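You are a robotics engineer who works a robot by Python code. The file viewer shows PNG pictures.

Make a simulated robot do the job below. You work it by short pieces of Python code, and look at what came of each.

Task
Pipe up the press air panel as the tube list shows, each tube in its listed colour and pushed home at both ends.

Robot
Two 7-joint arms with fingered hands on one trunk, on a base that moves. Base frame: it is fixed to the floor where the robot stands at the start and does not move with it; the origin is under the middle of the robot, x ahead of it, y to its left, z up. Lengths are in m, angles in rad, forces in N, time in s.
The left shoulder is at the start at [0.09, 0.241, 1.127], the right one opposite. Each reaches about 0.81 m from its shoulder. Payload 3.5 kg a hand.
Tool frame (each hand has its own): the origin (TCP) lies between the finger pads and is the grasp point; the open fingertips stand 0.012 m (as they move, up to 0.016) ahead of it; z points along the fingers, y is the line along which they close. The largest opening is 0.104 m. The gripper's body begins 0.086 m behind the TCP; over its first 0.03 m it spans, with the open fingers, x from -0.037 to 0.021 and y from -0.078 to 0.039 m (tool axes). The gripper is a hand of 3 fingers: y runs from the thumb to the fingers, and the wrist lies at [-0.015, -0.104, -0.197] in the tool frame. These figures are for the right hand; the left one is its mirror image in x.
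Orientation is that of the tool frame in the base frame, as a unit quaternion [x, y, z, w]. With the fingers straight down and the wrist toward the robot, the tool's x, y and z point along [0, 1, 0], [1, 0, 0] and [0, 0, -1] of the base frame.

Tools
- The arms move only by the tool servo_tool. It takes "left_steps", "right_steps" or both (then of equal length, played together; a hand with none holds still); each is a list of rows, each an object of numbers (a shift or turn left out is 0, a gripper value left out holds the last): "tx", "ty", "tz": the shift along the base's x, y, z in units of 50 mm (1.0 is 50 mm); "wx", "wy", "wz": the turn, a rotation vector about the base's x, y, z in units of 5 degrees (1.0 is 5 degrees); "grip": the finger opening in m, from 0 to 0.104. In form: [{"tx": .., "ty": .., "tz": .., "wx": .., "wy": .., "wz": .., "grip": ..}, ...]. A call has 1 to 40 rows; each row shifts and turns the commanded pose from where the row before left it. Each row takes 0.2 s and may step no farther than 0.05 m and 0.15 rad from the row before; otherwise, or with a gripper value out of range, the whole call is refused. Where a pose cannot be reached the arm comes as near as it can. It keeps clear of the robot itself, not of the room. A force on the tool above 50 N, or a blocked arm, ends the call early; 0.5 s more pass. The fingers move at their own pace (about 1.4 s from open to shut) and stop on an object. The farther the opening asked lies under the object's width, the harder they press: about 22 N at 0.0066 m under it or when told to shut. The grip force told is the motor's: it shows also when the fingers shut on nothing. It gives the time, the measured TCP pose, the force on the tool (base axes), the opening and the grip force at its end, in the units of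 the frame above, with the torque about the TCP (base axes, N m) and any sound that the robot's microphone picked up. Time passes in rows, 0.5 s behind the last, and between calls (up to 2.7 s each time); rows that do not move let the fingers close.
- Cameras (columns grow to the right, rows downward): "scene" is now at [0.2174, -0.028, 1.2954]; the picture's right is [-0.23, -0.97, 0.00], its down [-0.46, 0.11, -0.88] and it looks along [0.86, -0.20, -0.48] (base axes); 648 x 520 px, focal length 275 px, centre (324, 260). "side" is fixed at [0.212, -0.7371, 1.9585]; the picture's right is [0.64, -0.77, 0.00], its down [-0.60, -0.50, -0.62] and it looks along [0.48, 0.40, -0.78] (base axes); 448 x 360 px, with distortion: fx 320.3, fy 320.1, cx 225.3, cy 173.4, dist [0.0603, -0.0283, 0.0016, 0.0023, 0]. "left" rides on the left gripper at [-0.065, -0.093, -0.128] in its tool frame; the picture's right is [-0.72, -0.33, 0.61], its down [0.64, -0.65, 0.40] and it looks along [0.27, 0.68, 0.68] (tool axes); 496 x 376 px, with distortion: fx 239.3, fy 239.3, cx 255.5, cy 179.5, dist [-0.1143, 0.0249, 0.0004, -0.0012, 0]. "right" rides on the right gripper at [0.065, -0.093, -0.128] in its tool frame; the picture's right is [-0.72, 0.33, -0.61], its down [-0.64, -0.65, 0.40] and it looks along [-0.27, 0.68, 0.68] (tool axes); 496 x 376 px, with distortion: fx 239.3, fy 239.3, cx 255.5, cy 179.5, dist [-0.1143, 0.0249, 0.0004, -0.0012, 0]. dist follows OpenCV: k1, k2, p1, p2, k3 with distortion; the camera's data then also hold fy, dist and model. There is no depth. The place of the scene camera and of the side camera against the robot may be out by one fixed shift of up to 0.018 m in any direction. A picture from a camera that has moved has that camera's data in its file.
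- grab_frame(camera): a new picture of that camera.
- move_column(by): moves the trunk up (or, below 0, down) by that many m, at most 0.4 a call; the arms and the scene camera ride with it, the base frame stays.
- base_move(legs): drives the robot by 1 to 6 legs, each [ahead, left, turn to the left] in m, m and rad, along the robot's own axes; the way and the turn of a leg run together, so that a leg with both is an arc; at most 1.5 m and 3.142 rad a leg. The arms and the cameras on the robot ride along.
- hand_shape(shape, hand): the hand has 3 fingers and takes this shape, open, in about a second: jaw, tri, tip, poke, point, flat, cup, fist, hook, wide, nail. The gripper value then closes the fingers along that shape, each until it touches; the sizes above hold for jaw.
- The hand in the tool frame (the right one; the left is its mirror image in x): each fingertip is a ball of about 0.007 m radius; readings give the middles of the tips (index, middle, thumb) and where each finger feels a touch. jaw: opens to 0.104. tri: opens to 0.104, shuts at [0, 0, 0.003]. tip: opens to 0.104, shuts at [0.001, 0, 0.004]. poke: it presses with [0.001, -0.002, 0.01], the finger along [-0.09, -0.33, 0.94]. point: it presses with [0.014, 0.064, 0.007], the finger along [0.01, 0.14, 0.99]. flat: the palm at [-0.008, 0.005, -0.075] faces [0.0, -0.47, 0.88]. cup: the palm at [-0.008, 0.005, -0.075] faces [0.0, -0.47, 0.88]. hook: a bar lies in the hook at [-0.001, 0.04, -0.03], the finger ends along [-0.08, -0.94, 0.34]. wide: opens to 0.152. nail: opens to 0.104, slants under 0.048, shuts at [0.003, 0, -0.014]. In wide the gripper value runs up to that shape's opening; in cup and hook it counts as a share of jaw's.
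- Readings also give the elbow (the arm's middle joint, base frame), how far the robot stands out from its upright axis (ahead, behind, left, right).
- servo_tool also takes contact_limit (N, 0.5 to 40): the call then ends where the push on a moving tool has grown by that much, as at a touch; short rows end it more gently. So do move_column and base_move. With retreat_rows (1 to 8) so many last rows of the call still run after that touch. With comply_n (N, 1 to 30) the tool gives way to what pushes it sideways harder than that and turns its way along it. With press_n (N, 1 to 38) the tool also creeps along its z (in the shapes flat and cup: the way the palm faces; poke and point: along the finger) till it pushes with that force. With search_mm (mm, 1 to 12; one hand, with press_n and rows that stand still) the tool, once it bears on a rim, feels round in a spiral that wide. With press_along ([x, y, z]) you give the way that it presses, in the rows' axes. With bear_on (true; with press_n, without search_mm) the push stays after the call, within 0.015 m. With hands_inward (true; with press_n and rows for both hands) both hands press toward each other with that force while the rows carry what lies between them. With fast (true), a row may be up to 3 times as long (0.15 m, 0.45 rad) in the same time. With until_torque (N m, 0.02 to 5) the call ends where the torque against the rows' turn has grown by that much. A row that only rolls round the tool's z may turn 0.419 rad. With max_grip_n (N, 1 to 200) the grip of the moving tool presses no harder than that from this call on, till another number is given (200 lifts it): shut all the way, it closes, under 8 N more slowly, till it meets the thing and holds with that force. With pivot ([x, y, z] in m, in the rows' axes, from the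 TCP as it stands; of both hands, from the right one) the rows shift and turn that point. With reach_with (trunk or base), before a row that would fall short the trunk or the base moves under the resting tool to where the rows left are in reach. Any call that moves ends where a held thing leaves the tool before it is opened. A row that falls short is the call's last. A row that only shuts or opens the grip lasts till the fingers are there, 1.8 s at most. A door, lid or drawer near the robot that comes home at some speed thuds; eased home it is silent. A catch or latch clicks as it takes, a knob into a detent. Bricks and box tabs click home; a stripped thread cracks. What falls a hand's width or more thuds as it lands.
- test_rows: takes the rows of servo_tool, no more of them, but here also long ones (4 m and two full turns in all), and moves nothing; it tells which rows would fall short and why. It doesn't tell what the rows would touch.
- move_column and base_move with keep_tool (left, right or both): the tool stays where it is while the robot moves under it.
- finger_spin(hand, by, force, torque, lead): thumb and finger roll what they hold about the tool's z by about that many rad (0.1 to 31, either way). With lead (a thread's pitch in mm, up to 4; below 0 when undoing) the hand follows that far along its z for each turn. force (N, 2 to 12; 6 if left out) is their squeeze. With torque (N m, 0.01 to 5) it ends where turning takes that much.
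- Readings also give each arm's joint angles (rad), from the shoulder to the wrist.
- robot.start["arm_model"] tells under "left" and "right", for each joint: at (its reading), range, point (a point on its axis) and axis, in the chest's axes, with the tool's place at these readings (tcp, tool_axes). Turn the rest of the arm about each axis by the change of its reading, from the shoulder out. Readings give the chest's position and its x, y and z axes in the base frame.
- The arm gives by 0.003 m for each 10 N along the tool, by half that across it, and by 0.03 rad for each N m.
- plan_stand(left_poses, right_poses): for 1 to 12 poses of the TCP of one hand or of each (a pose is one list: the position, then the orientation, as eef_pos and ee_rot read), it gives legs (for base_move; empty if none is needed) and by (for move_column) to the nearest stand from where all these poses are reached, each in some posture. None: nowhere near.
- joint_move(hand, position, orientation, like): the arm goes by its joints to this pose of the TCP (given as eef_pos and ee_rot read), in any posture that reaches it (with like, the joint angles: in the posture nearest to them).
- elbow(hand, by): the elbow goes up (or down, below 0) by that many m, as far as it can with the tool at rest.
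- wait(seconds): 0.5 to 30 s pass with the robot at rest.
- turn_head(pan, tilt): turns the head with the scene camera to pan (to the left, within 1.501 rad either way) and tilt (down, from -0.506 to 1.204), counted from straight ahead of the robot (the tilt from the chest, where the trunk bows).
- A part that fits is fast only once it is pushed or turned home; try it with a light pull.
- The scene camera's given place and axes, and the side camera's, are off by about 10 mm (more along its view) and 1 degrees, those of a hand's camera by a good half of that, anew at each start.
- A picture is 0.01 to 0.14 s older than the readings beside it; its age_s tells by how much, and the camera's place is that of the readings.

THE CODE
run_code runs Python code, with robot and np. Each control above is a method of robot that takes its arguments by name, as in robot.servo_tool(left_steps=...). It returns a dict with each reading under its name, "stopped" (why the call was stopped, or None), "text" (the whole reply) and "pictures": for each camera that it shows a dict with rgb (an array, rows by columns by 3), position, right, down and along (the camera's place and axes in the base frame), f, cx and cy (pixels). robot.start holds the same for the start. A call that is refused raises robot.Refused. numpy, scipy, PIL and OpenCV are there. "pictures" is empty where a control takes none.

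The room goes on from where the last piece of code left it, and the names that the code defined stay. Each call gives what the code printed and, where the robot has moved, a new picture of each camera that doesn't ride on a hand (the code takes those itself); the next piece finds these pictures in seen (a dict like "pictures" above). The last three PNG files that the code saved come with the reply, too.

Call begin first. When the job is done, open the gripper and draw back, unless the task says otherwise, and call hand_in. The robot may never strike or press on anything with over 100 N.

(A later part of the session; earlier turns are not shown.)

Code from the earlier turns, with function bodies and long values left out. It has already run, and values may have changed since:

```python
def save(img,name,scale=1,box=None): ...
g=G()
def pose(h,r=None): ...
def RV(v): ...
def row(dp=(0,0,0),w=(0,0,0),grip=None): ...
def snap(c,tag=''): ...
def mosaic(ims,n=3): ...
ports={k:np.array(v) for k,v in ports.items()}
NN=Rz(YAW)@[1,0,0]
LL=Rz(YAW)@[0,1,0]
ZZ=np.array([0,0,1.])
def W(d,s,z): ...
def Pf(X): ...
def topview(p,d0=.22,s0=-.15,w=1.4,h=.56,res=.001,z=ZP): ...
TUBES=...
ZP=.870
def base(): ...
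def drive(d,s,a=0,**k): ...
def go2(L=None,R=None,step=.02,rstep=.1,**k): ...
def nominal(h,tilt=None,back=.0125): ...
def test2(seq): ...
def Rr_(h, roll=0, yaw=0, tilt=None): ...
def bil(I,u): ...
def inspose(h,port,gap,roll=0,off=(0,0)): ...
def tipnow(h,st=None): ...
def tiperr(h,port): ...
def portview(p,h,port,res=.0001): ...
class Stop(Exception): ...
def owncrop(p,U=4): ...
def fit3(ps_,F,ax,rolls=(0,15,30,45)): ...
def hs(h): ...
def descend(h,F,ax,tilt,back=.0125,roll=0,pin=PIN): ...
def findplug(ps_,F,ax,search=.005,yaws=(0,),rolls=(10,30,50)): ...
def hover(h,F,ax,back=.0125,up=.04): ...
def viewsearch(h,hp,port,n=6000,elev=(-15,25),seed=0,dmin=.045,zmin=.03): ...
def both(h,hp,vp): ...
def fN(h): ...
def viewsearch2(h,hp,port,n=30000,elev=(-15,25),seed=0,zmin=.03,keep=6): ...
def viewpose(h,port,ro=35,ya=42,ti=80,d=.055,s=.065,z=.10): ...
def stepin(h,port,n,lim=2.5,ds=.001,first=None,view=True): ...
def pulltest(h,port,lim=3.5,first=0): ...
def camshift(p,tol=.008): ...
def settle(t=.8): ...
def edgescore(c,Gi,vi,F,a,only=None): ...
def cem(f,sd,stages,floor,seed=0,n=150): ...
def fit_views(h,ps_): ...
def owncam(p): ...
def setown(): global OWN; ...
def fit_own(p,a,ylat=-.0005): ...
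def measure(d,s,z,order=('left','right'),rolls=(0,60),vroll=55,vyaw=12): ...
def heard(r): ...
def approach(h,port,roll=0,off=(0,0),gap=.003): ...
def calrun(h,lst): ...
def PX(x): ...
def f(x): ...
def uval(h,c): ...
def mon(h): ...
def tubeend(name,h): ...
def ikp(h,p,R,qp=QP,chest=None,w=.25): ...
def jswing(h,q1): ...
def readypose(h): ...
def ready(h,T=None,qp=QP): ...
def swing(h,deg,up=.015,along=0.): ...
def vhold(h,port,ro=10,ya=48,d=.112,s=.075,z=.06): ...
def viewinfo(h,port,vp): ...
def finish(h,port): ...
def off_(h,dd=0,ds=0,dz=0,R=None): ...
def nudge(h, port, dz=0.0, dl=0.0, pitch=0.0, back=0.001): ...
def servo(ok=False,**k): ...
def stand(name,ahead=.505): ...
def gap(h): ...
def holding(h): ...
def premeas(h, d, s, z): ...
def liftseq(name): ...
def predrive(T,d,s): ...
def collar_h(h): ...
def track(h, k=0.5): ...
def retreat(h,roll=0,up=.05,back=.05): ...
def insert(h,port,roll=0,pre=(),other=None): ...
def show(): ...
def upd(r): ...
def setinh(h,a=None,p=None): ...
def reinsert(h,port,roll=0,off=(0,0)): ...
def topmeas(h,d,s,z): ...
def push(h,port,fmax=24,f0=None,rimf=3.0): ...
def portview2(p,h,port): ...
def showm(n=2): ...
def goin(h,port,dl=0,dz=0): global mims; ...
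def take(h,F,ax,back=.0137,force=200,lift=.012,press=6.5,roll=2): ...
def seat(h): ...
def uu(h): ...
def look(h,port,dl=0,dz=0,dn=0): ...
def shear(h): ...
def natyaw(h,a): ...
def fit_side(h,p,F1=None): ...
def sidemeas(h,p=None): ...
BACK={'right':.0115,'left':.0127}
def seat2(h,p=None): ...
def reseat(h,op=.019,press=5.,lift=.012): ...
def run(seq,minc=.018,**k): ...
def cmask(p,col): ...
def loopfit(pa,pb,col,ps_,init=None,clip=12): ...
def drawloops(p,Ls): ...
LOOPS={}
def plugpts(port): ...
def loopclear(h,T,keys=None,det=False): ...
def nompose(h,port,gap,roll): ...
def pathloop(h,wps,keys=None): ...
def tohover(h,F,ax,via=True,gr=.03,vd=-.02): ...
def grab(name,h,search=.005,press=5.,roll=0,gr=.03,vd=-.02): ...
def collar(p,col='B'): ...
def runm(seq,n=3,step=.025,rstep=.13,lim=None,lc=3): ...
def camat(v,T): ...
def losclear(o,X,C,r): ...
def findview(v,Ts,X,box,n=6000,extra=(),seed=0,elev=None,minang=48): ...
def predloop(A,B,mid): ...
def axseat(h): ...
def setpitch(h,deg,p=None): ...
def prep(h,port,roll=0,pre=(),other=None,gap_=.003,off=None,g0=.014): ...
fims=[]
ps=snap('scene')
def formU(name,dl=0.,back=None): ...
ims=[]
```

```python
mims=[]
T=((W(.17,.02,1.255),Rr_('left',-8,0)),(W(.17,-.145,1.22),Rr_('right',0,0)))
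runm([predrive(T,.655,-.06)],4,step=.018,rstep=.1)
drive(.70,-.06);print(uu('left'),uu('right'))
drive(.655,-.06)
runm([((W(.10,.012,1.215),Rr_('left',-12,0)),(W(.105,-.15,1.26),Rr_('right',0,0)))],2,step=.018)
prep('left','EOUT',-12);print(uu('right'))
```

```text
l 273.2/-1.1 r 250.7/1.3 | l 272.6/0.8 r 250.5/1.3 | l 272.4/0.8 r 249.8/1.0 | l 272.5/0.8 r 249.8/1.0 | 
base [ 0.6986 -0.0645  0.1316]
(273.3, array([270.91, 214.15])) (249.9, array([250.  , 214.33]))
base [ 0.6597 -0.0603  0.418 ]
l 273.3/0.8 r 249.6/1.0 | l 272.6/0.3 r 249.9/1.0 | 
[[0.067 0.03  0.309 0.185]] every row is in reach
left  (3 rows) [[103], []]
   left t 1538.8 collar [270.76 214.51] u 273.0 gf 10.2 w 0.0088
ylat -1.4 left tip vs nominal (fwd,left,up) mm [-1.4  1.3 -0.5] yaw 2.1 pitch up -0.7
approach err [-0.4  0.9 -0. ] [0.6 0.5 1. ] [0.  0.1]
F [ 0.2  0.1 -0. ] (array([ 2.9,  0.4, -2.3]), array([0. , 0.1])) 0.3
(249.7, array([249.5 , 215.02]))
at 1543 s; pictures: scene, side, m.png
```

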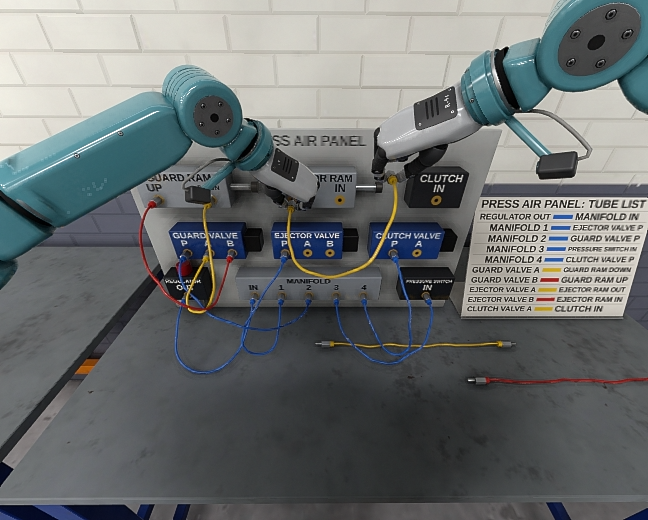

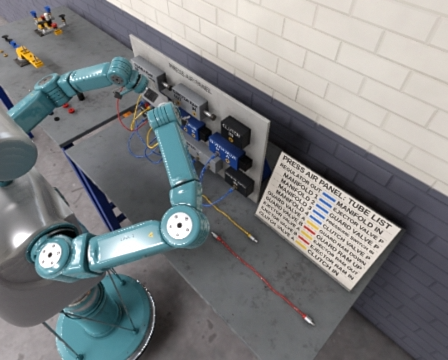

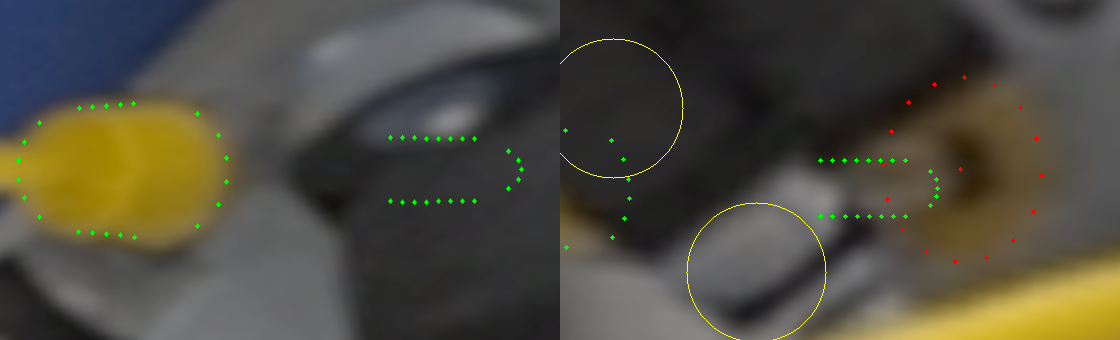

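```python
goin('left','EOUT',.3,.7);showm();print(uu('right'))
```

```text
[ 1.4 -1.5  0.1] [-0.4  0.1  0.1] 10;  [-0.1 -0.7 -0.5] [-0.4  0.6 -0. ] 10;  [-1.3 -0.5  0.2] [-0.2 -0.1 -0.1] 10;  [-3.  -1.1 -0.1] [ 0.4  0.6 -0.1] 10;  [-2.5 -1.7 -0.1] [ 1.   0.3 -0.4] 10;  [-2.9 -1.7 -0. ] [ 2.3 -0.3 -0.8] 10;  [-6.   1.8  0.8] [2.2 1.4 0. ] 21;  [-5.3  0.2 -0.3] [ 4.   1.2 -0.2] 22;  [-9.  -1.  -0.6] [ 4.1  1.2 -0.4] 22;  [-8.6 -0.2 -0.2] [5.8 0.8 0.1] 22;  [-9.4 -1.1  0.6] [ 8.3  0.8 -0.2] 22;  [-12.   -1.9  -0.2] [11.3 -0.1 -0.6] 22;SOUND: heard: snap
  [-13.9  -1.3   0.9] [9.9 0.2 0.6] 22;
snap
eased [-13.4   0.7  -1.1] [ 1.1 -0.9  1.2]
pull [-13.   -1.1  -2.3] [-3.7 -2.3  1.9]
pull ok True
(249.3, array([249.35, 214.45]))
at 1560 s; pictures: scene, side, m.png
```

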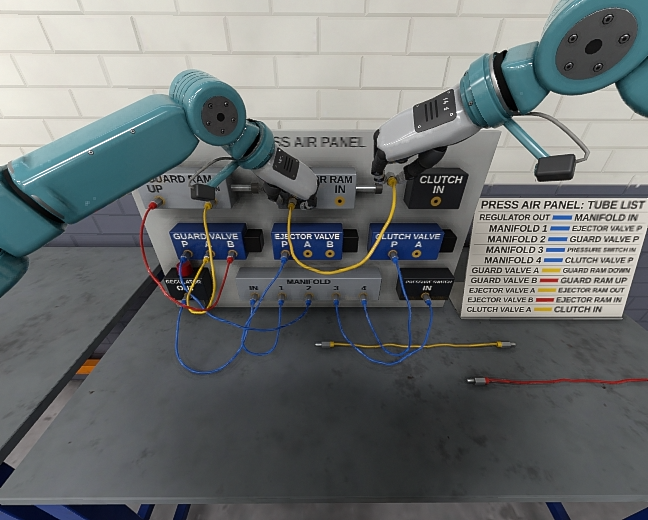

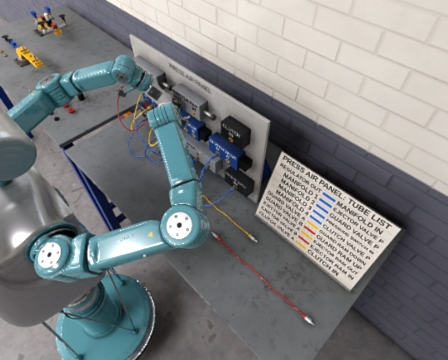

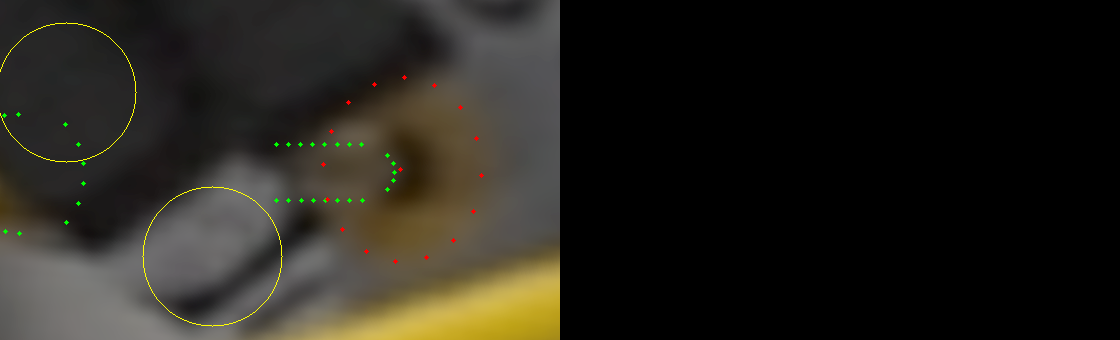

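```python
retreat('left',-12);print(uu('right'))
runm([(None,(W(.17,-.14,1.245),Rr_('right',0,0)))],2,step=.018)
runm([((W(.066,-.03,1.262),Rr_('left',30,10,58)),None)],1)
mims=[];sidemeas('right');showm();axseat('right');print(g.st['right_fingertips'],gap('right'))
```

```text
(249.4, array([249.35, 214.6 ]))
r 249.3/0.3 | r 249.2/0.3 | 
r 249.4/0.3 | 
   right t 1567.0 collar [249.54 214.33] u 249.4 gf 10.3 w 0.0085
ylat 0.2 right tip vs nominal (fwd,left,up) mm [ 1.5  0.1 -0.5] yaw -2.5 pitch up 0.0
[(array([ 0.2,  0.5, -1.1]), 143), (array([ 0.1,  0.6, -1. ]), 143), (array([ 0.1,  0.6, -1. ]), 143)]
right tip vs nominal (fwd,left,up) mm [1.6 0.6 0.4] yaw 0.0 pitch up 1.1
ylat 0.2 right tip vs nominal (fwd,left,up) mm [1.4 0.1 0.2] yaw -2.4 pitch up 1.1
axis above tips 0.4 behind 13.3
[[0.0002, 0.0127, 0.0051], [-0.0094, -0.0027, -0.0583], [-0.0001, -0.0134, 0.0032]] 0.026099999999999998
at 1567 s; pictures: scene, side, m.png
```

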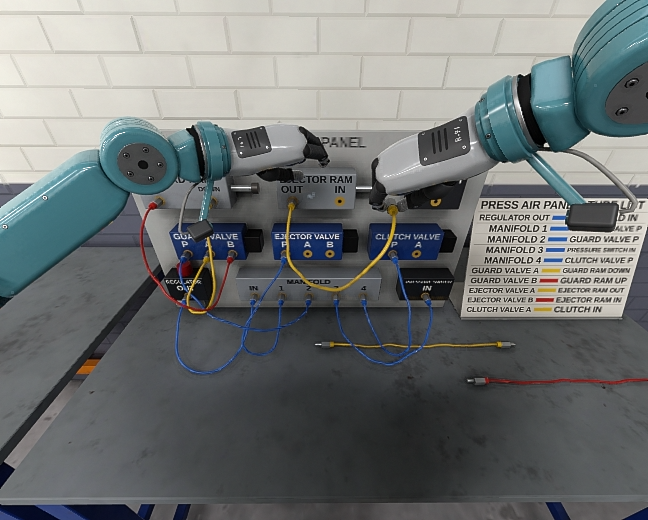

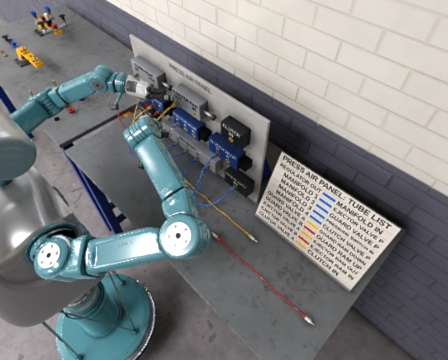

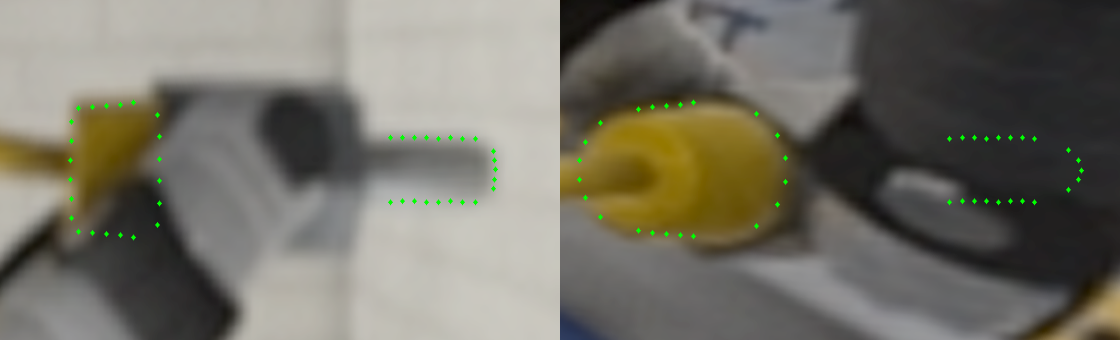

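```python
YEL=predloop(ports['EOUT']-NN*.029,ports['EA']-NN*.04,W(.17,.015,1.07))
Ts=[inspose('right','EA',gp,25) for gp in(.002,-.015,.015)]
print([loopclear('right',T) for T in Ts])
VS=findview('left',Ts,ports['EA']-NN*.004,[(.04,.16),(.0,.15),(1.15,1.3),(-25,45),(0,60),(60,100)],n=12000,extra=[YEL],elev=15)
print(len(VS))
for o in VS[:8]:print(np.round(o[1:4],3),np.round(o[4],3),test2([(o[5],None)])[:22],pathloop('left',[o[5]]),min(loopclear('left',o[5]).values()))
```

```text
[{'GA': 134, 'M1': 28, 'M2': 105, 'M4': 80, 'M3': 113, 'GB': 134, 'plug': 21}, {'GA': 139, 'M1': 26, 'M2': 107, 'M4': 70, 'M3': 113, 'GB': 135, 'plug': 19}, {'GA': 131, 'M1': 30, 'M2': 106, 'M4': 87, 'M3': 115, 'GB': 134, 'plug': 23}]
2705
[ 0.243 72.164 21.758] [ 0.046  0.043  1.219 -5.648 39.214 98.511] every row is in reach
 [8] 16
[ 0.25  71.189 18.905] [  0.061   0.047   1.201 -10.546  41.243  98.448] every row is in reach
 [14] 14
[ 0.252 51.204 19.183] [ 0.043  0.055  1.18  20.001 15.153 74.476] every row is in reach
 [14] 16
[ 0.261 49.257 17.383] [ 0.081  0.048  1.198 23.304 27.288 82.898] every row is in reach
 [13] 13
[ 0.253 71.024 22.533] [ 0.086  0.037  1.194  4.394 57.736 78.354] every row is in reach
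 [16] 16
[ 0.248 62.83  25.623] [  0.083   0.019   1.201 -19.681  35.838  98.031] every row is in reach
 [17] 22
[ 0.253 68.23  23.808] [ 0.052  0.036  1.198 -4.441 39.802 84.509] every row is in reach
 [17] 17
[ 0.253 68.202 23.909] [ 0.063  0.036  1.206 14.034 47.777 75.925] every row is in reach
 [17] 17
at 1567 s; pictures: scene, side
```

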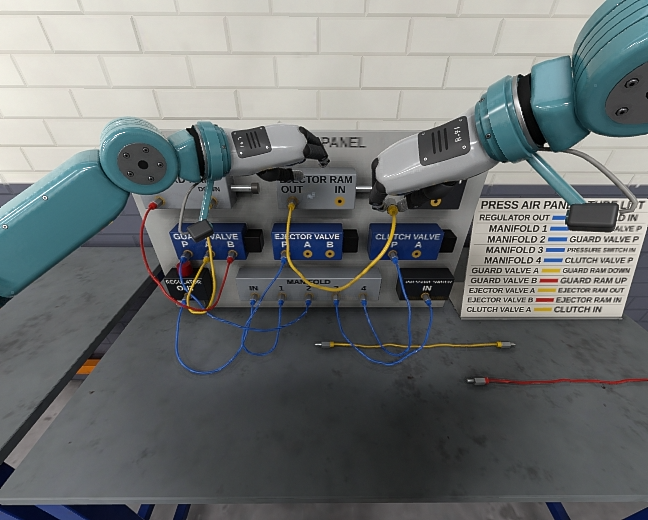

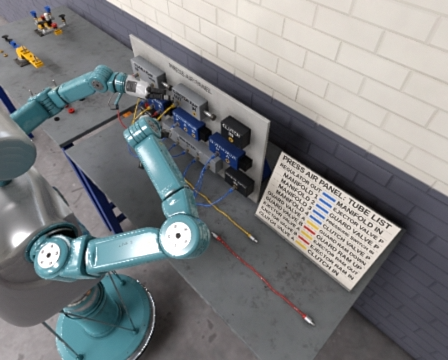

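```python
VW=(W(.07,.038,1.225),Rr_('left',0,38,88));print(loopclear('left',VW))
mims=[]
runm([(VW,(W(.14,-.10,1.16),Rr_('right',15,0))),(None,(W(.08,-.05,1.10),Rr_('right',25,0)))],3,step=.015,rstep=.09)
prep('right','EA',25,g0=.012,off=(-.0011,-.0004))
save(np.hstack([g.pv['rgb'],snap('right')['rgb']]),'r.png',1.6)
```

```text
{'GA': 34, 'M1': 154, 'M2': 96, 'M4': 272, 'M3': 295, 'GB': 22, 'plug': 48}
r 249.4/0.3 | r 249.3/0.3 | r 249.4/0.3 | 
r 249.7/0.3 | r 249.8/0.3 | r 249.8/0.3 | 
[[0.072 0.031 0.175 0.171]] every row is in reach
left  (3 rows) [[], [22]]
   right t 1575.9 collar [249.49 214.58] u 249.5 gf 10.1 w 0.0085
ylat 0.3 right tip vs nominal (fwd,left,up) mm [ 1.6  0.1 -0.5] yaw -2.4 pitch up 1.1
approach err [ 0.5  0.8 -0. ] [0.1 0.3 0.5] [0.5 0. ]
F [ 0.  -0.2 -0. ] (array([ 3.5, -0.2, -0.3]), array([0.3, 0. ])) 0.3
at 1579 s; pictures: scene, side, m.png, r.png
```

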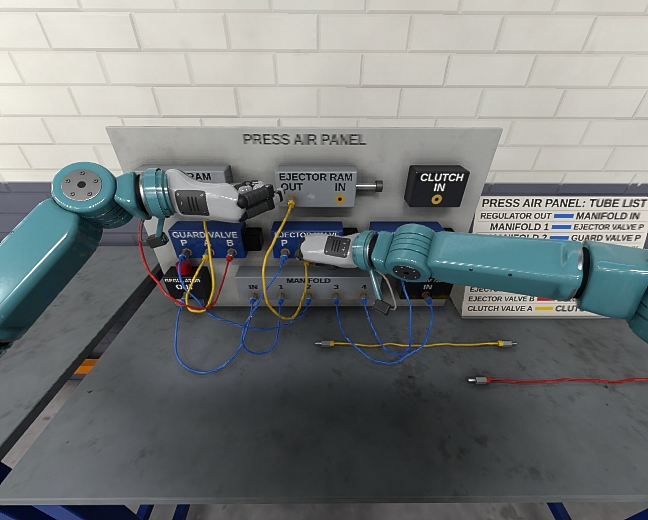

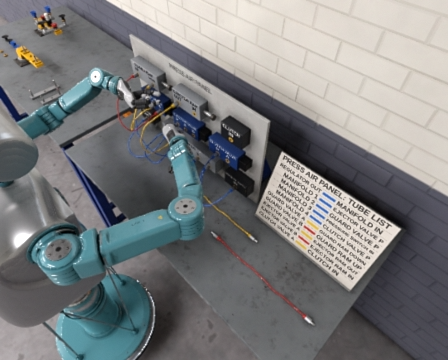

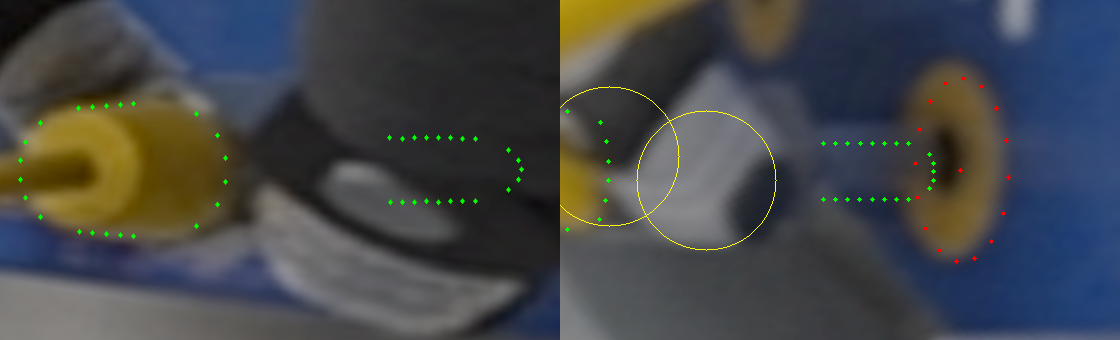

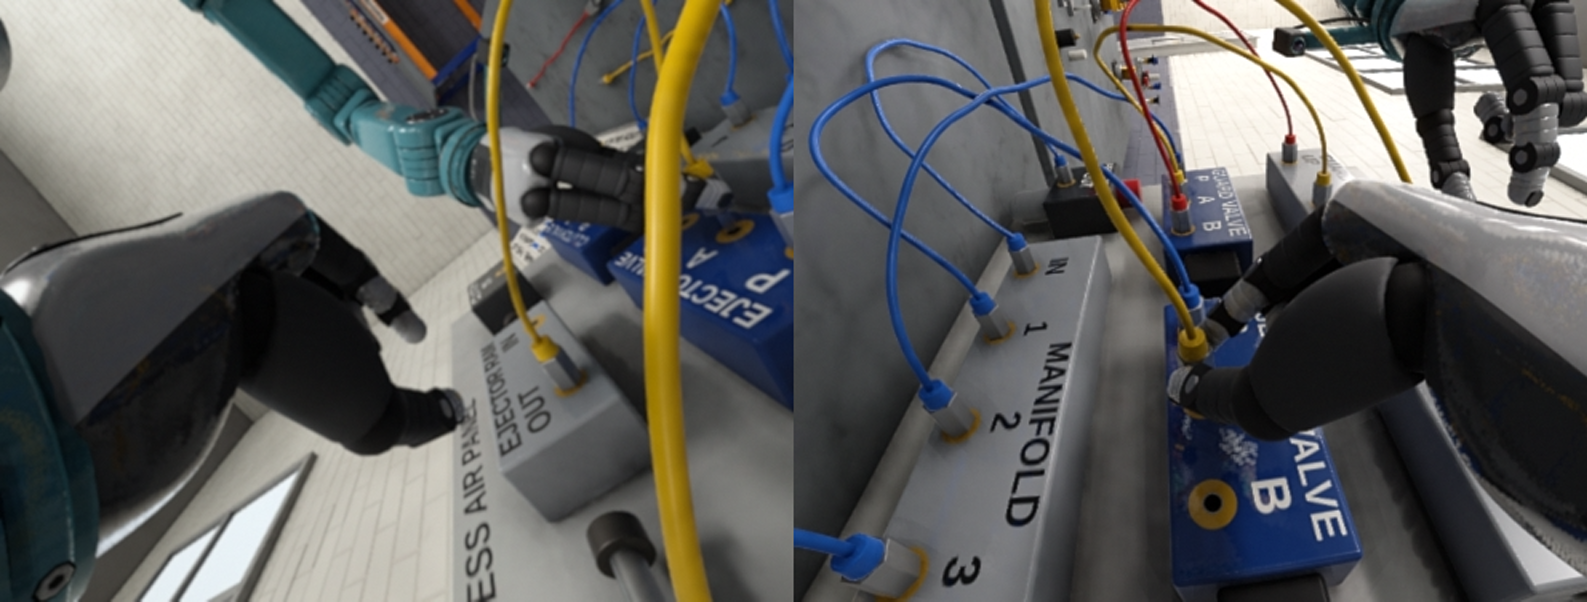

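```python
goin('right','EA',-.4,-1.1);showm()
```

```text
[ 3.4 -1.1 -1.4] [-0.4 -0.3 -0.3] 10;  [ 0.4 -1.5 -2.2] [-0.3 -0.  -0.1] 10;  [-2.7  0.1 -1.9] [ 0.2  0.3 -0.5] 10;  [-1.8 -0.9 -0.9] [0.8 0.1 0.1] 9;  [-2.9 -1.5 -1.1] [ 1.8  0.1 -0.2] 10;  [-3.8 -1.4 -2.1] [ 2.  -1.  -0.4] 19;  [-5.7 -3.1 -0.6] [ 1.7 -0.5 -0.8] 20;  [-6.9 -1.2  0.1] [ 3.8  0.6 -0. ] 22;  [-8.1 -0.4 -0.8] [ 4.3  0.7 -0.3] 22;  [-10.1  -1.   -0.4] [ 7.6 -1.1 -1. ] 22;  [-11.4  -2.3  -0.3] [ 9.3 -0.3 -0.6] 22;  [-11.3  -0.8  -1.4] [11.2 -0.7 -0.7] 22;SOUND: heard: snap
  [-14.9  -0.4  -1.6] [ 8.8 -0.7 -0.3] 22;
snap
eased [-13.9  -1.6  -1.7] [ 2.4 -0.4  1. ]
pull [-13.   -2.   -2.5] [-0.6 -0.   1.4]
pull [-12.6  -2.3  -2.9] [-4.7  1.1  1.3]
pull ok True
at 1599 s; pictures: scene, side, m.png
```

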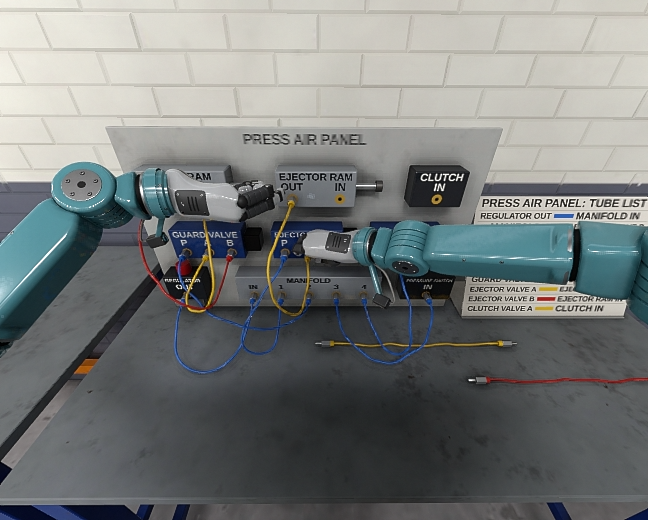

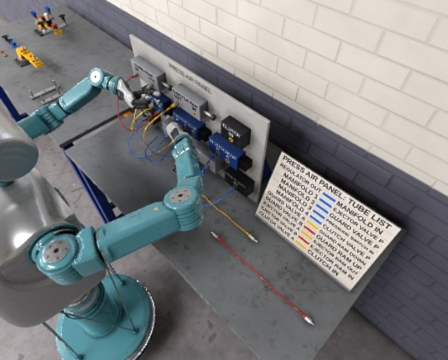

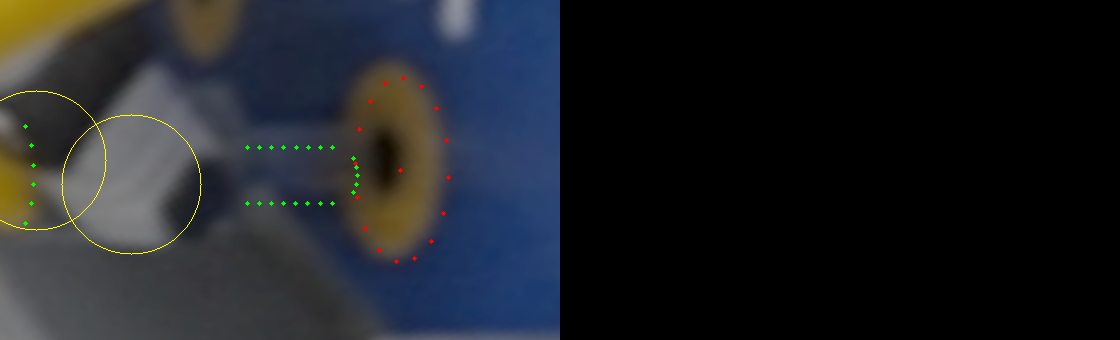

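```python
def slideout(port,roll):
    p,R=pose('right');u=RV(NN*np.radians(roll))@ZZ;_,s,z=Pf(ports[port])
    wps=[(p+u*.022-NN*.006,R),(W(.06,s-.045,z+.047),Rr_('right',roll,0)),(W(.14,s-.09,z+.107),Rr_('right',15,0))]
    print(pathloop('right',wps))
    for T in wps:
        r=go2(None,T,step=.012,rstep=.08,contact_limit=4)
        if r['stopped']: raise Stop('snag')
slideout('EA',25)
wl=[(W(.11,.06,1.29),Rr_('left',0,25,70)),(W(.21,.13,1.28),Rr_('left',0,0))];print(pathloop('left',wl))
run([(wl[0],(W(.19,-.17,1.21),Rr_('right',0,0))),(wl[1],None)],step=.03,rstep=.14);settle(.5)
g.v4=(snap('scene'),snap('left'),snap('right'))
LOOPS['EA']=loopfit('EA','EOUT','Y',g.v4,init=np.array([W(.09,-.02,1.045),W(.145,-.005,1.04),W(.165,.03,1.075),W(.135,.045,1.125),W(.085,.025,1.16)]),clip=7)
print((np.array([Pf(x) for x in LOOPS['EA'][::7]])*1000).round().astype(int).tolist())
save(np.hstack([drawloops(g.v4[0],LOOPS.values())[100:476,100:550],drawloops(g.v4[1],LOOPS.values()),drawloops(g.v4[2],LOOPS.values())]),'m.png',1.3)
for ro in(0,15,25):print(ro,[loopclear('right',nompose('right','EB',gp,ro),['EA','M4']) for gp in(.012,-.015)])
print([loopclear('left',nompose('left','EIN',gp,-12),['EA','GA']) for gp in(.012,-.015)])
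```

```text
[-8, 5, 50]
[25, 124]
[[29, -17, 1063], [72, -20, 1051], [118, -19, 1037], [155, -4, 1037], [168, 24, 1067], [154, 36, 1105], [125, 33, 1139], [90, 22, 1162], [48, 12, 1178]]
0 [{'EA': 16, 'M4': 93, 'plug': 17}, {'EA': 15, 'M4': 84, 'plug': 8}]
15 [{'EA': 22, 'M4': 80, 'plug': 20}, {'EA': 21, 'M4': 61, 'plug': 14}]
25 [{'EA': 26, 'M4': 68, 'plug': 21}, {'EA': 25, 'M4': 49, 'plug': 18}]
[{'EA': 61, 'GA': 163, 'plug': 56}, {'EA': 54, 'GA': 153, 'plug': 48}]
at 1611 s; pictures: scene, side, m.png
```

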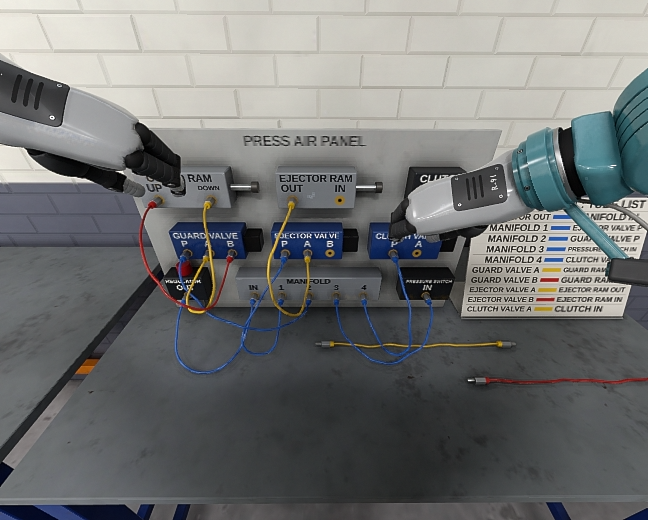

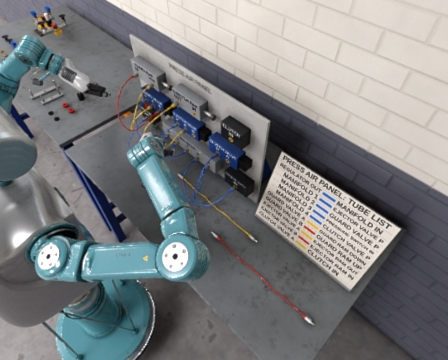

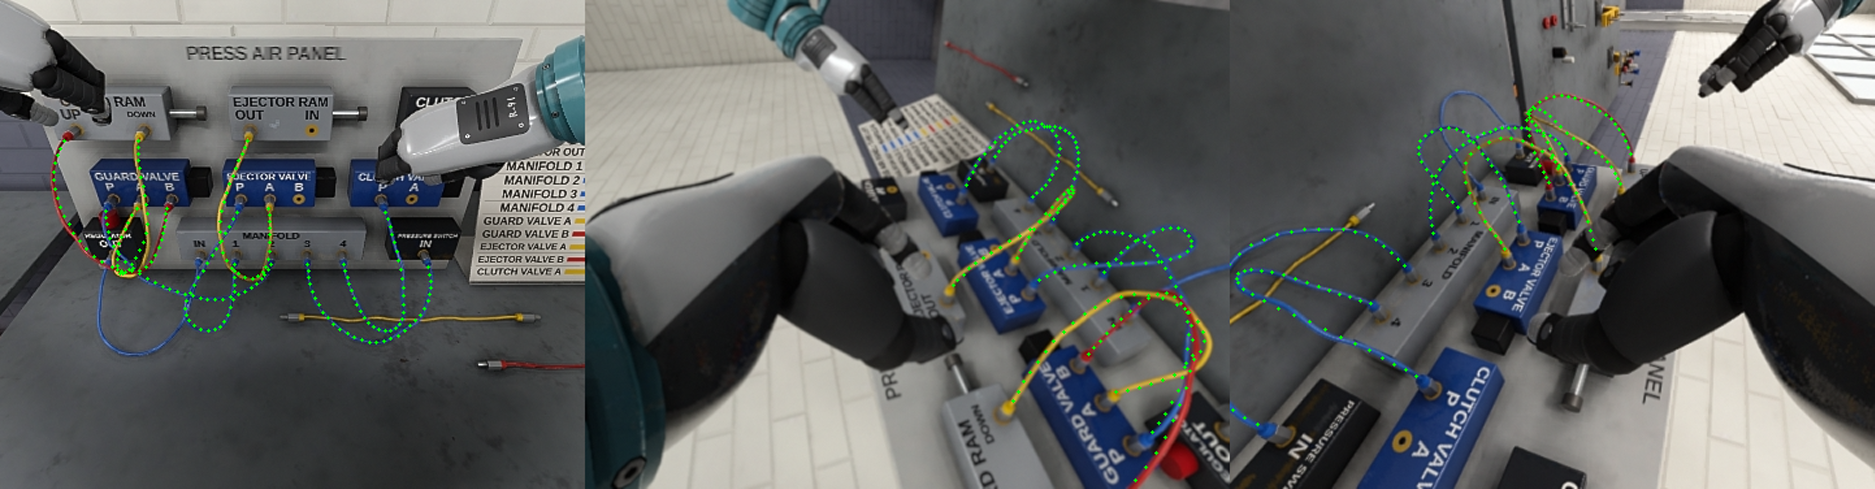

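```python
COL='R';ims=[];fims=[]
run([((W(.23,.10,1.22),Rr_('left',0,0)),(W(.23,-.22,1.22),Rr_('right',0,0)))],step=.035,rstep=.14)
drive(.72,-.52);ready('left');ready('right')
run([((W(.24,-.27,1.10),Rr_('left',0,-20)),None)],step=.03)
stand('R1')
grab('R1','right',vd=-.01,press=4.5)
save(mosaic(fims,1),'f.png');save(mosaic(ims,4),'o.png')
```

```text
base [ 0.7196 -0.5199  0.0743]
left [ 1.45  1.32 -1.33  2.33  0.92 -0.82 -0.25] 0.0 [0.2148 0.1962 0.2293 1.2081]
[1.389, 1.314, -1.265, 2.332, 0.932, -0.838, -0.274]
right [ 1.45  1.31 -1.33  2.33  0.92 -0.83 -0.25] 0.0 [0.2149 0.1962 0.3263 1.2064]
[1.428, 1.304, -1.3, 2.328, 0.93, -0.834, -0.262]
base [ 0.6746 -0.5208 -0.3841]
plug [array([ 0.1721, -0.7903]), array([ 0.1736, -0.791 ])] yaw -89.6 roll 35 e 8.4
plug [array([ 0.1734, -0.7911])] yaw -90.7 roll 38 e 8.8
touch at [ 0.9  1.4 -1.7] True [None, None, [0.003, -0.0264, 0.013]]
pressed [-0.1  0.   3.7] [[0.003, 0.0225, 0.011], None, [0.0023, -0.0266, 0.0108]] [[-0.0002, 0.0204, 0.0043], [-0.0084, -0.0033, -0.0471], [-0.0008, -0.0228, 0.0021]]
[-0.6  0.2  4.1] [[0.0011, 0.0083, 0.005], None, [-0.0021, -0.0088, 0.0019]] [[0.0014, 0.0109, 0.0025], [-0.0079, -0.0043, -0.0579], [-0.0018, -0.013, 0.0011]]
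   right t 1629.8 collar [249.57 218.99] u 251.8 gf 21.9 w 0.0162
   right t 1631.0 collar [248.23 216.44] u 249.2 gf 10.1 w 0.0164
[[0.0007, 0.0075, 0.0032], None, [0.0019, -0.0078, 0.0028]] [[0.0018, 0.0121, 0.0028], [-0.0075, -0.0015, -0.0601], [0.0027, -0.0141, 0.0016]]
shear -0.9 (249.1, array([248.11, 216.45])) seat -0.3 (plug -3.4 tips -3.1) behind front 17.9
at 1631 s; pictures: scene, side, f.png, o.png
```

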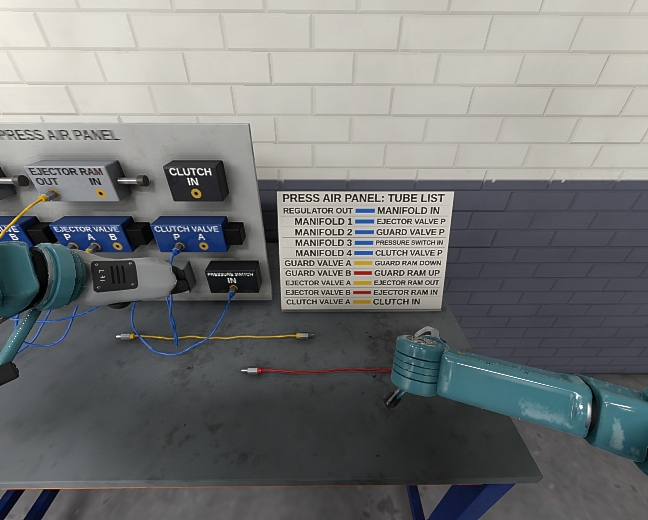

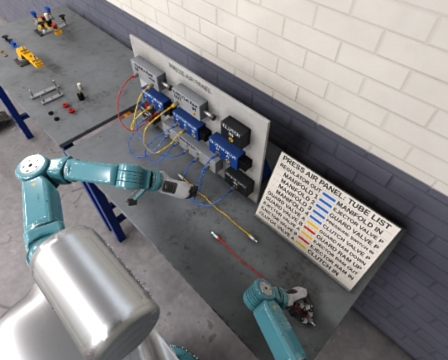

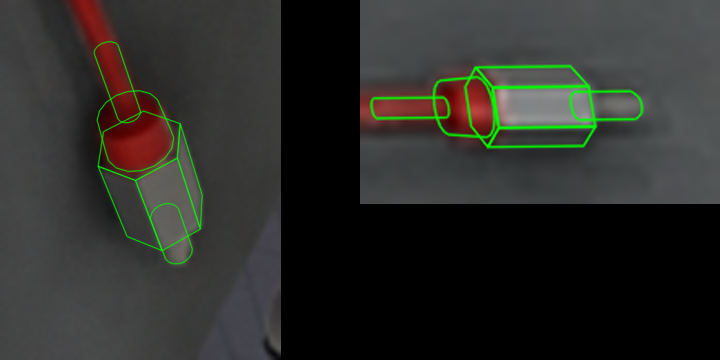

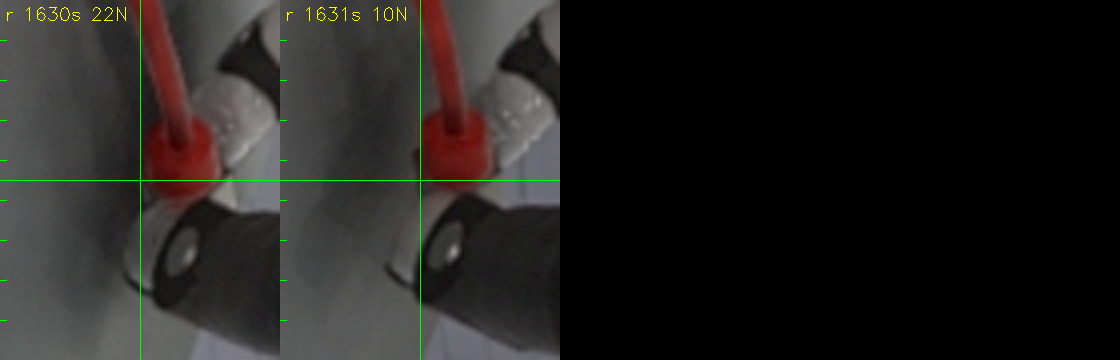

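```python
def reseat(h,op=.02,press=5.,lift=.012,fwd=0.):
    r=servo(**{h+'_steps':[row([0,0,-.002])]*14},contact_limit=2);print(bool(r['stopped']),Pf(pose(h)[0]))
    r=servo(**{h+'_steps':[row(grip=op),row()]});print(r[h+'_fingertips'],fN(h))
    if fwd:
        a=pose(h)[1]@nominal(h)[1];servo(**{h+'_steps':[row(ZZ*.001),row(a*fwd),row(-ZZ*.001)]})
    r=servo(**{h+'_steps':[row()]*4},press_n=press,press_along=[0,0,-1]);print('pressed',fN(h),r.get(h+'_touch'),r[h+'_fingertips'],Pf(pose(h)[0]))
    r=servo(**{h+'_steps':[row(grip=0.),row(),row(),row()]},max_grip_n=200);print(fN(h),r.get(h+'_touch'),r[h+'_fingertips']);mon(h)
    r=servo(**{h+'_steps':[row([0,0,.002])]*2+[row([0,0,(lift-.004)/2])]*2+[row()]});settle(.5);g.own[h]=mon(h);print(r.get(h+'_touch'),r[h+'_fingertips'],shear(h),seat2(h))
ims=[];reseat('right',fwd=.002);save(mosaic(ims,4),'o.png')
```

```text
True [ 0.1725 -0.7751  0.8717]
[[0.0011, 0.0127, 0.0032], [-0.0072, -0.0033, -0.0593], [-0.0014, -0.0157, 0.0017]] [0.2 0.2 1. ]
pressed [ 0.4 -0.   5. ] [[0.003, 0.0134, 0.011], None, [-0.0005, -0.0094, 0.0033]] [[0.0009, 0.0125, 0.0029], [-0.0072, -0.0033, -0.0593], [-0.001, -0.0177, 0.0019]] [ 0.172  -0.7784  0.8715]
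[-0.5 -0.9  6.8] [[0.0031, 0.0094, 0.006], None, [-0.0011, -0.0078, 0.0016]] [[0.0024, 0.0109, 0.0032], [-0.0096, -0.0026, -0.0581], [-0.0011, -0.0135, 0.0019]]
   right t 1637.6 collar [249.4  217.89] u 251.1 gf 22.0 w 0.0152
   right t 1639.6 collar [248.13 216.19] u 248.9 gf 9.9 w 0.0141
[[0.002, 0.0068, 0.004], None, [0.0018, -0.009, 0.0042]] [[0.0008, 0.0105, 0.0031], [-0.0088, -0.0024, -0.059], [0.002, -0.0136, 0.0026]] -1.2 seat -0.3 (plug -3.4 tips -3.0) behind front 16.2
at 1640 s; pictures: scene, side, o.png
```

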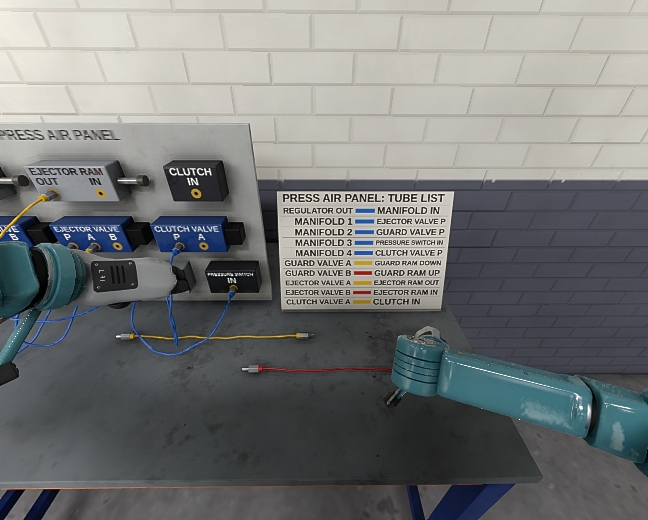

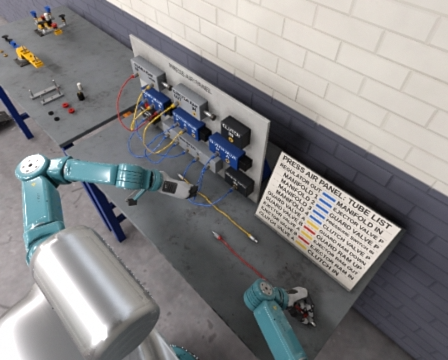

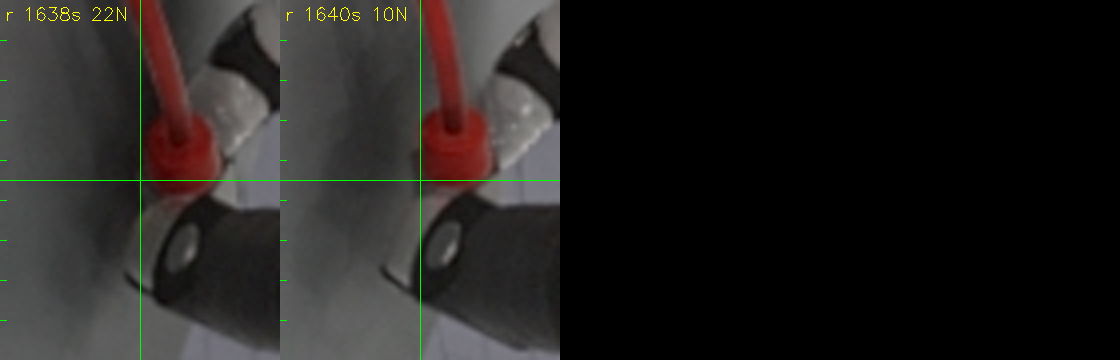

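```python
def retake(h,back=None,press=5.,gr=.03):
    r=servo(**{h+'_steps':[row([0,0,-.002])]*14},contact_limit=2)
    p0,R0=pose(h);F0,a0,_=nominal(h);F=p0+R0@(F0+a0*.002);ax=R0@a0;F[2]=ZP;ax[2]=0;ax/=np.linalg.norm(ax)
    servo(**{h+'_steps':[row(grip=gr+.004),row()]});servo(**{h+'_steps':[row([0,0,.01])]*4+[row(grip=gr)]});settle(.5)
    F,ax,im=findplug([snap(h)],F,ax,.005,yaws=(-8,0,8));save(im,'f.png')
    take(h,F,ax,back=back or BACK[h],press=press,roll=0);settle(.5);print('shear',shear(h),uu(h),seat2(h),gap(h))
ims=[];retake('right',back=.0105);save(mosaic(ims,4),'o.png')
```

```text
plug [array([ 0.1739, -0.7939])] yaw -89.0 roll 78 e 9.0
touch at [ 1.  -0.2 -2.4] True [None, None, [0.0026, -0.0261, 0.0121]]
pressed [0.3 0.6 4. ] [[0.003, 0.0233, 0.0124], None, [0.0027, -0.0267, 0.0121]] [[-0.0003, 0.022, 0.0029], [-0.0085, -0.0026, -0.0475], [-0.0005, -0.0228, 0.0036]]
[-0.7  0.4  5.3] [[0.0012, 0.0118, 0.006], None, [0.0006, -0.0059, 0.003]] [[-0.0003, 0.0134, 0.0033], [-0.0079, -0.0034, -0.049], [-0.0008, -0.0114, 0.0032]]
   right t 1651.8 collar [251.   213.39] u 250.4 gf 21.4 w 0.0095
   right t 1653.2 collar [250.77 214.25] u 250.6 gf 9.6 w 0.0093
[[0.0003, 0.0097, 0.0041], None, [-0.0004, -0.0072, 0.0032]] [[0.0001, 0.0129, 0.0043], [-0.0088, -0.0023, -0.059], [0.0, -0.0122, 0.0028]]
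shear 0.1 (250.6, array([250.76, 214.28])) seat 0.3 (plug -2.2 tips -2.5) behind front 14.6 0.0251
at 1654 s; pictures: scene, side, f.png, o.png
```

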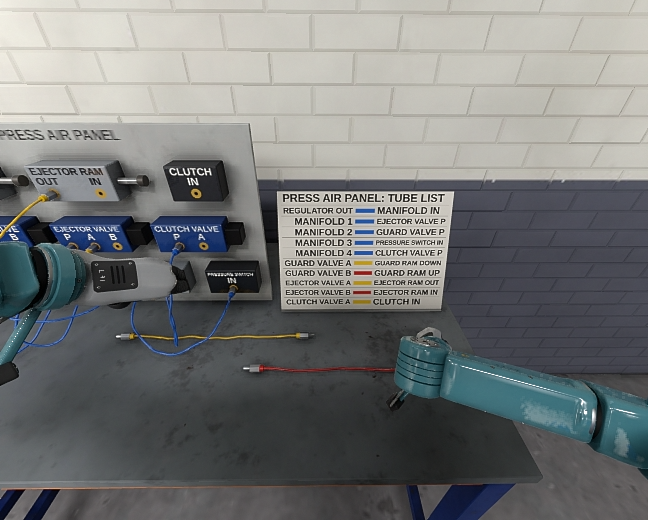

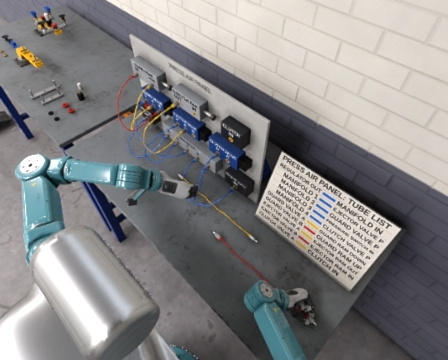

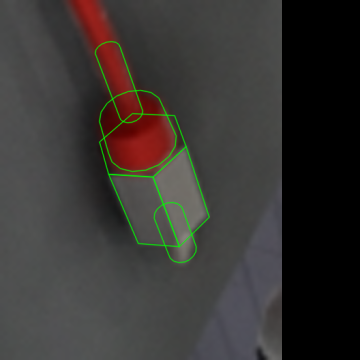

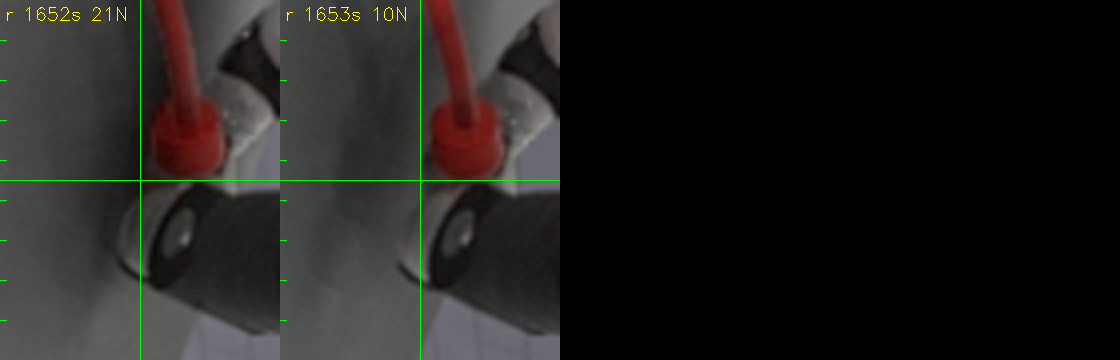

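```python
ims=[];fims=[];u0=uu('right')[0]
swing('right',10,up=.01);swing('right',30,up=.005);settle(.5);print(uu('right'),shear('right'),seat2('right'))
if uu('right')[0]<u0-1.6: raise Stop('right creeps')
TUBES['R1']=((.177,-.370),(.172,-.782));BACK['left']=.012
grab('R1','left',.0075,vd=.01,press=4.5);print(uu('right'),seat2('right'))
save(mosaic(fims,1),'f.png');save(mosaic(ims,4),'o.png')
```

```text
(250.1, array([250.34, 214.19])) 0.1 seat 0.6 (plug -2.0 tips -2.5) behind front 14.1
plug [array([ 0.1808, -0.366 ]), array([ 0.1822, -0.3639])] yaw 90.5 roll 11 e 16.9
plug [array([ 0.1802, -0.3646])] yaw 89.7 roll 48 e 28.0
touch at [-1.  -0.5 -1.8] True [[-0.0025, 0.0245, 0.0119], None, None]
pressed [ 0.5 -0.1  2.8] [[-0.0023, 0.0239, 0.0113], None, [-0.0029, -0.0268, 0.0113]] [[0.0005, 0.0217, 0.0031], [0.0085, -0.0031, -0.0461], [0.0014, -0.0231, 0.0031]]
[-1.2  0.1  5.4] [[-0.0025, 0.0105, 0.009], None, [0.0002, -0.0077, 0.0036]] [[-0.0006, 0.0116, 0.006], [0.0088, -0.0028, -0.048], [-0.0001, -0.0139, 0.0025]]
   left t 1666.0 collar [269.4  217.74] u 270.0 gf 22.1 w 0.0098
   left t 1667.2 collar [269.76 218.88] u 269.8 gf 9.9 w 0.0089
[[-0.0003, 0.0066, 0.0048], None, [0.0003, -0.0087, 0.0025]] [[-0.0014, 0.0108, 0.0048], [0.0089, -0.0014, -0.0589], [-0.0001, -0.0139, 0.0025]]
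shear 1.3 (269.8, array([269.73, 218.94])) seat 0.9 (plug -2.2 tips -3.1) behind front 16.5
(250.0, array([250.61, 213.4 ])) seat 0.3 (plug -2.2 tips -2.5) behind front 14.4
at 1668 s; pictures: scene, side, f.png, o.png
```

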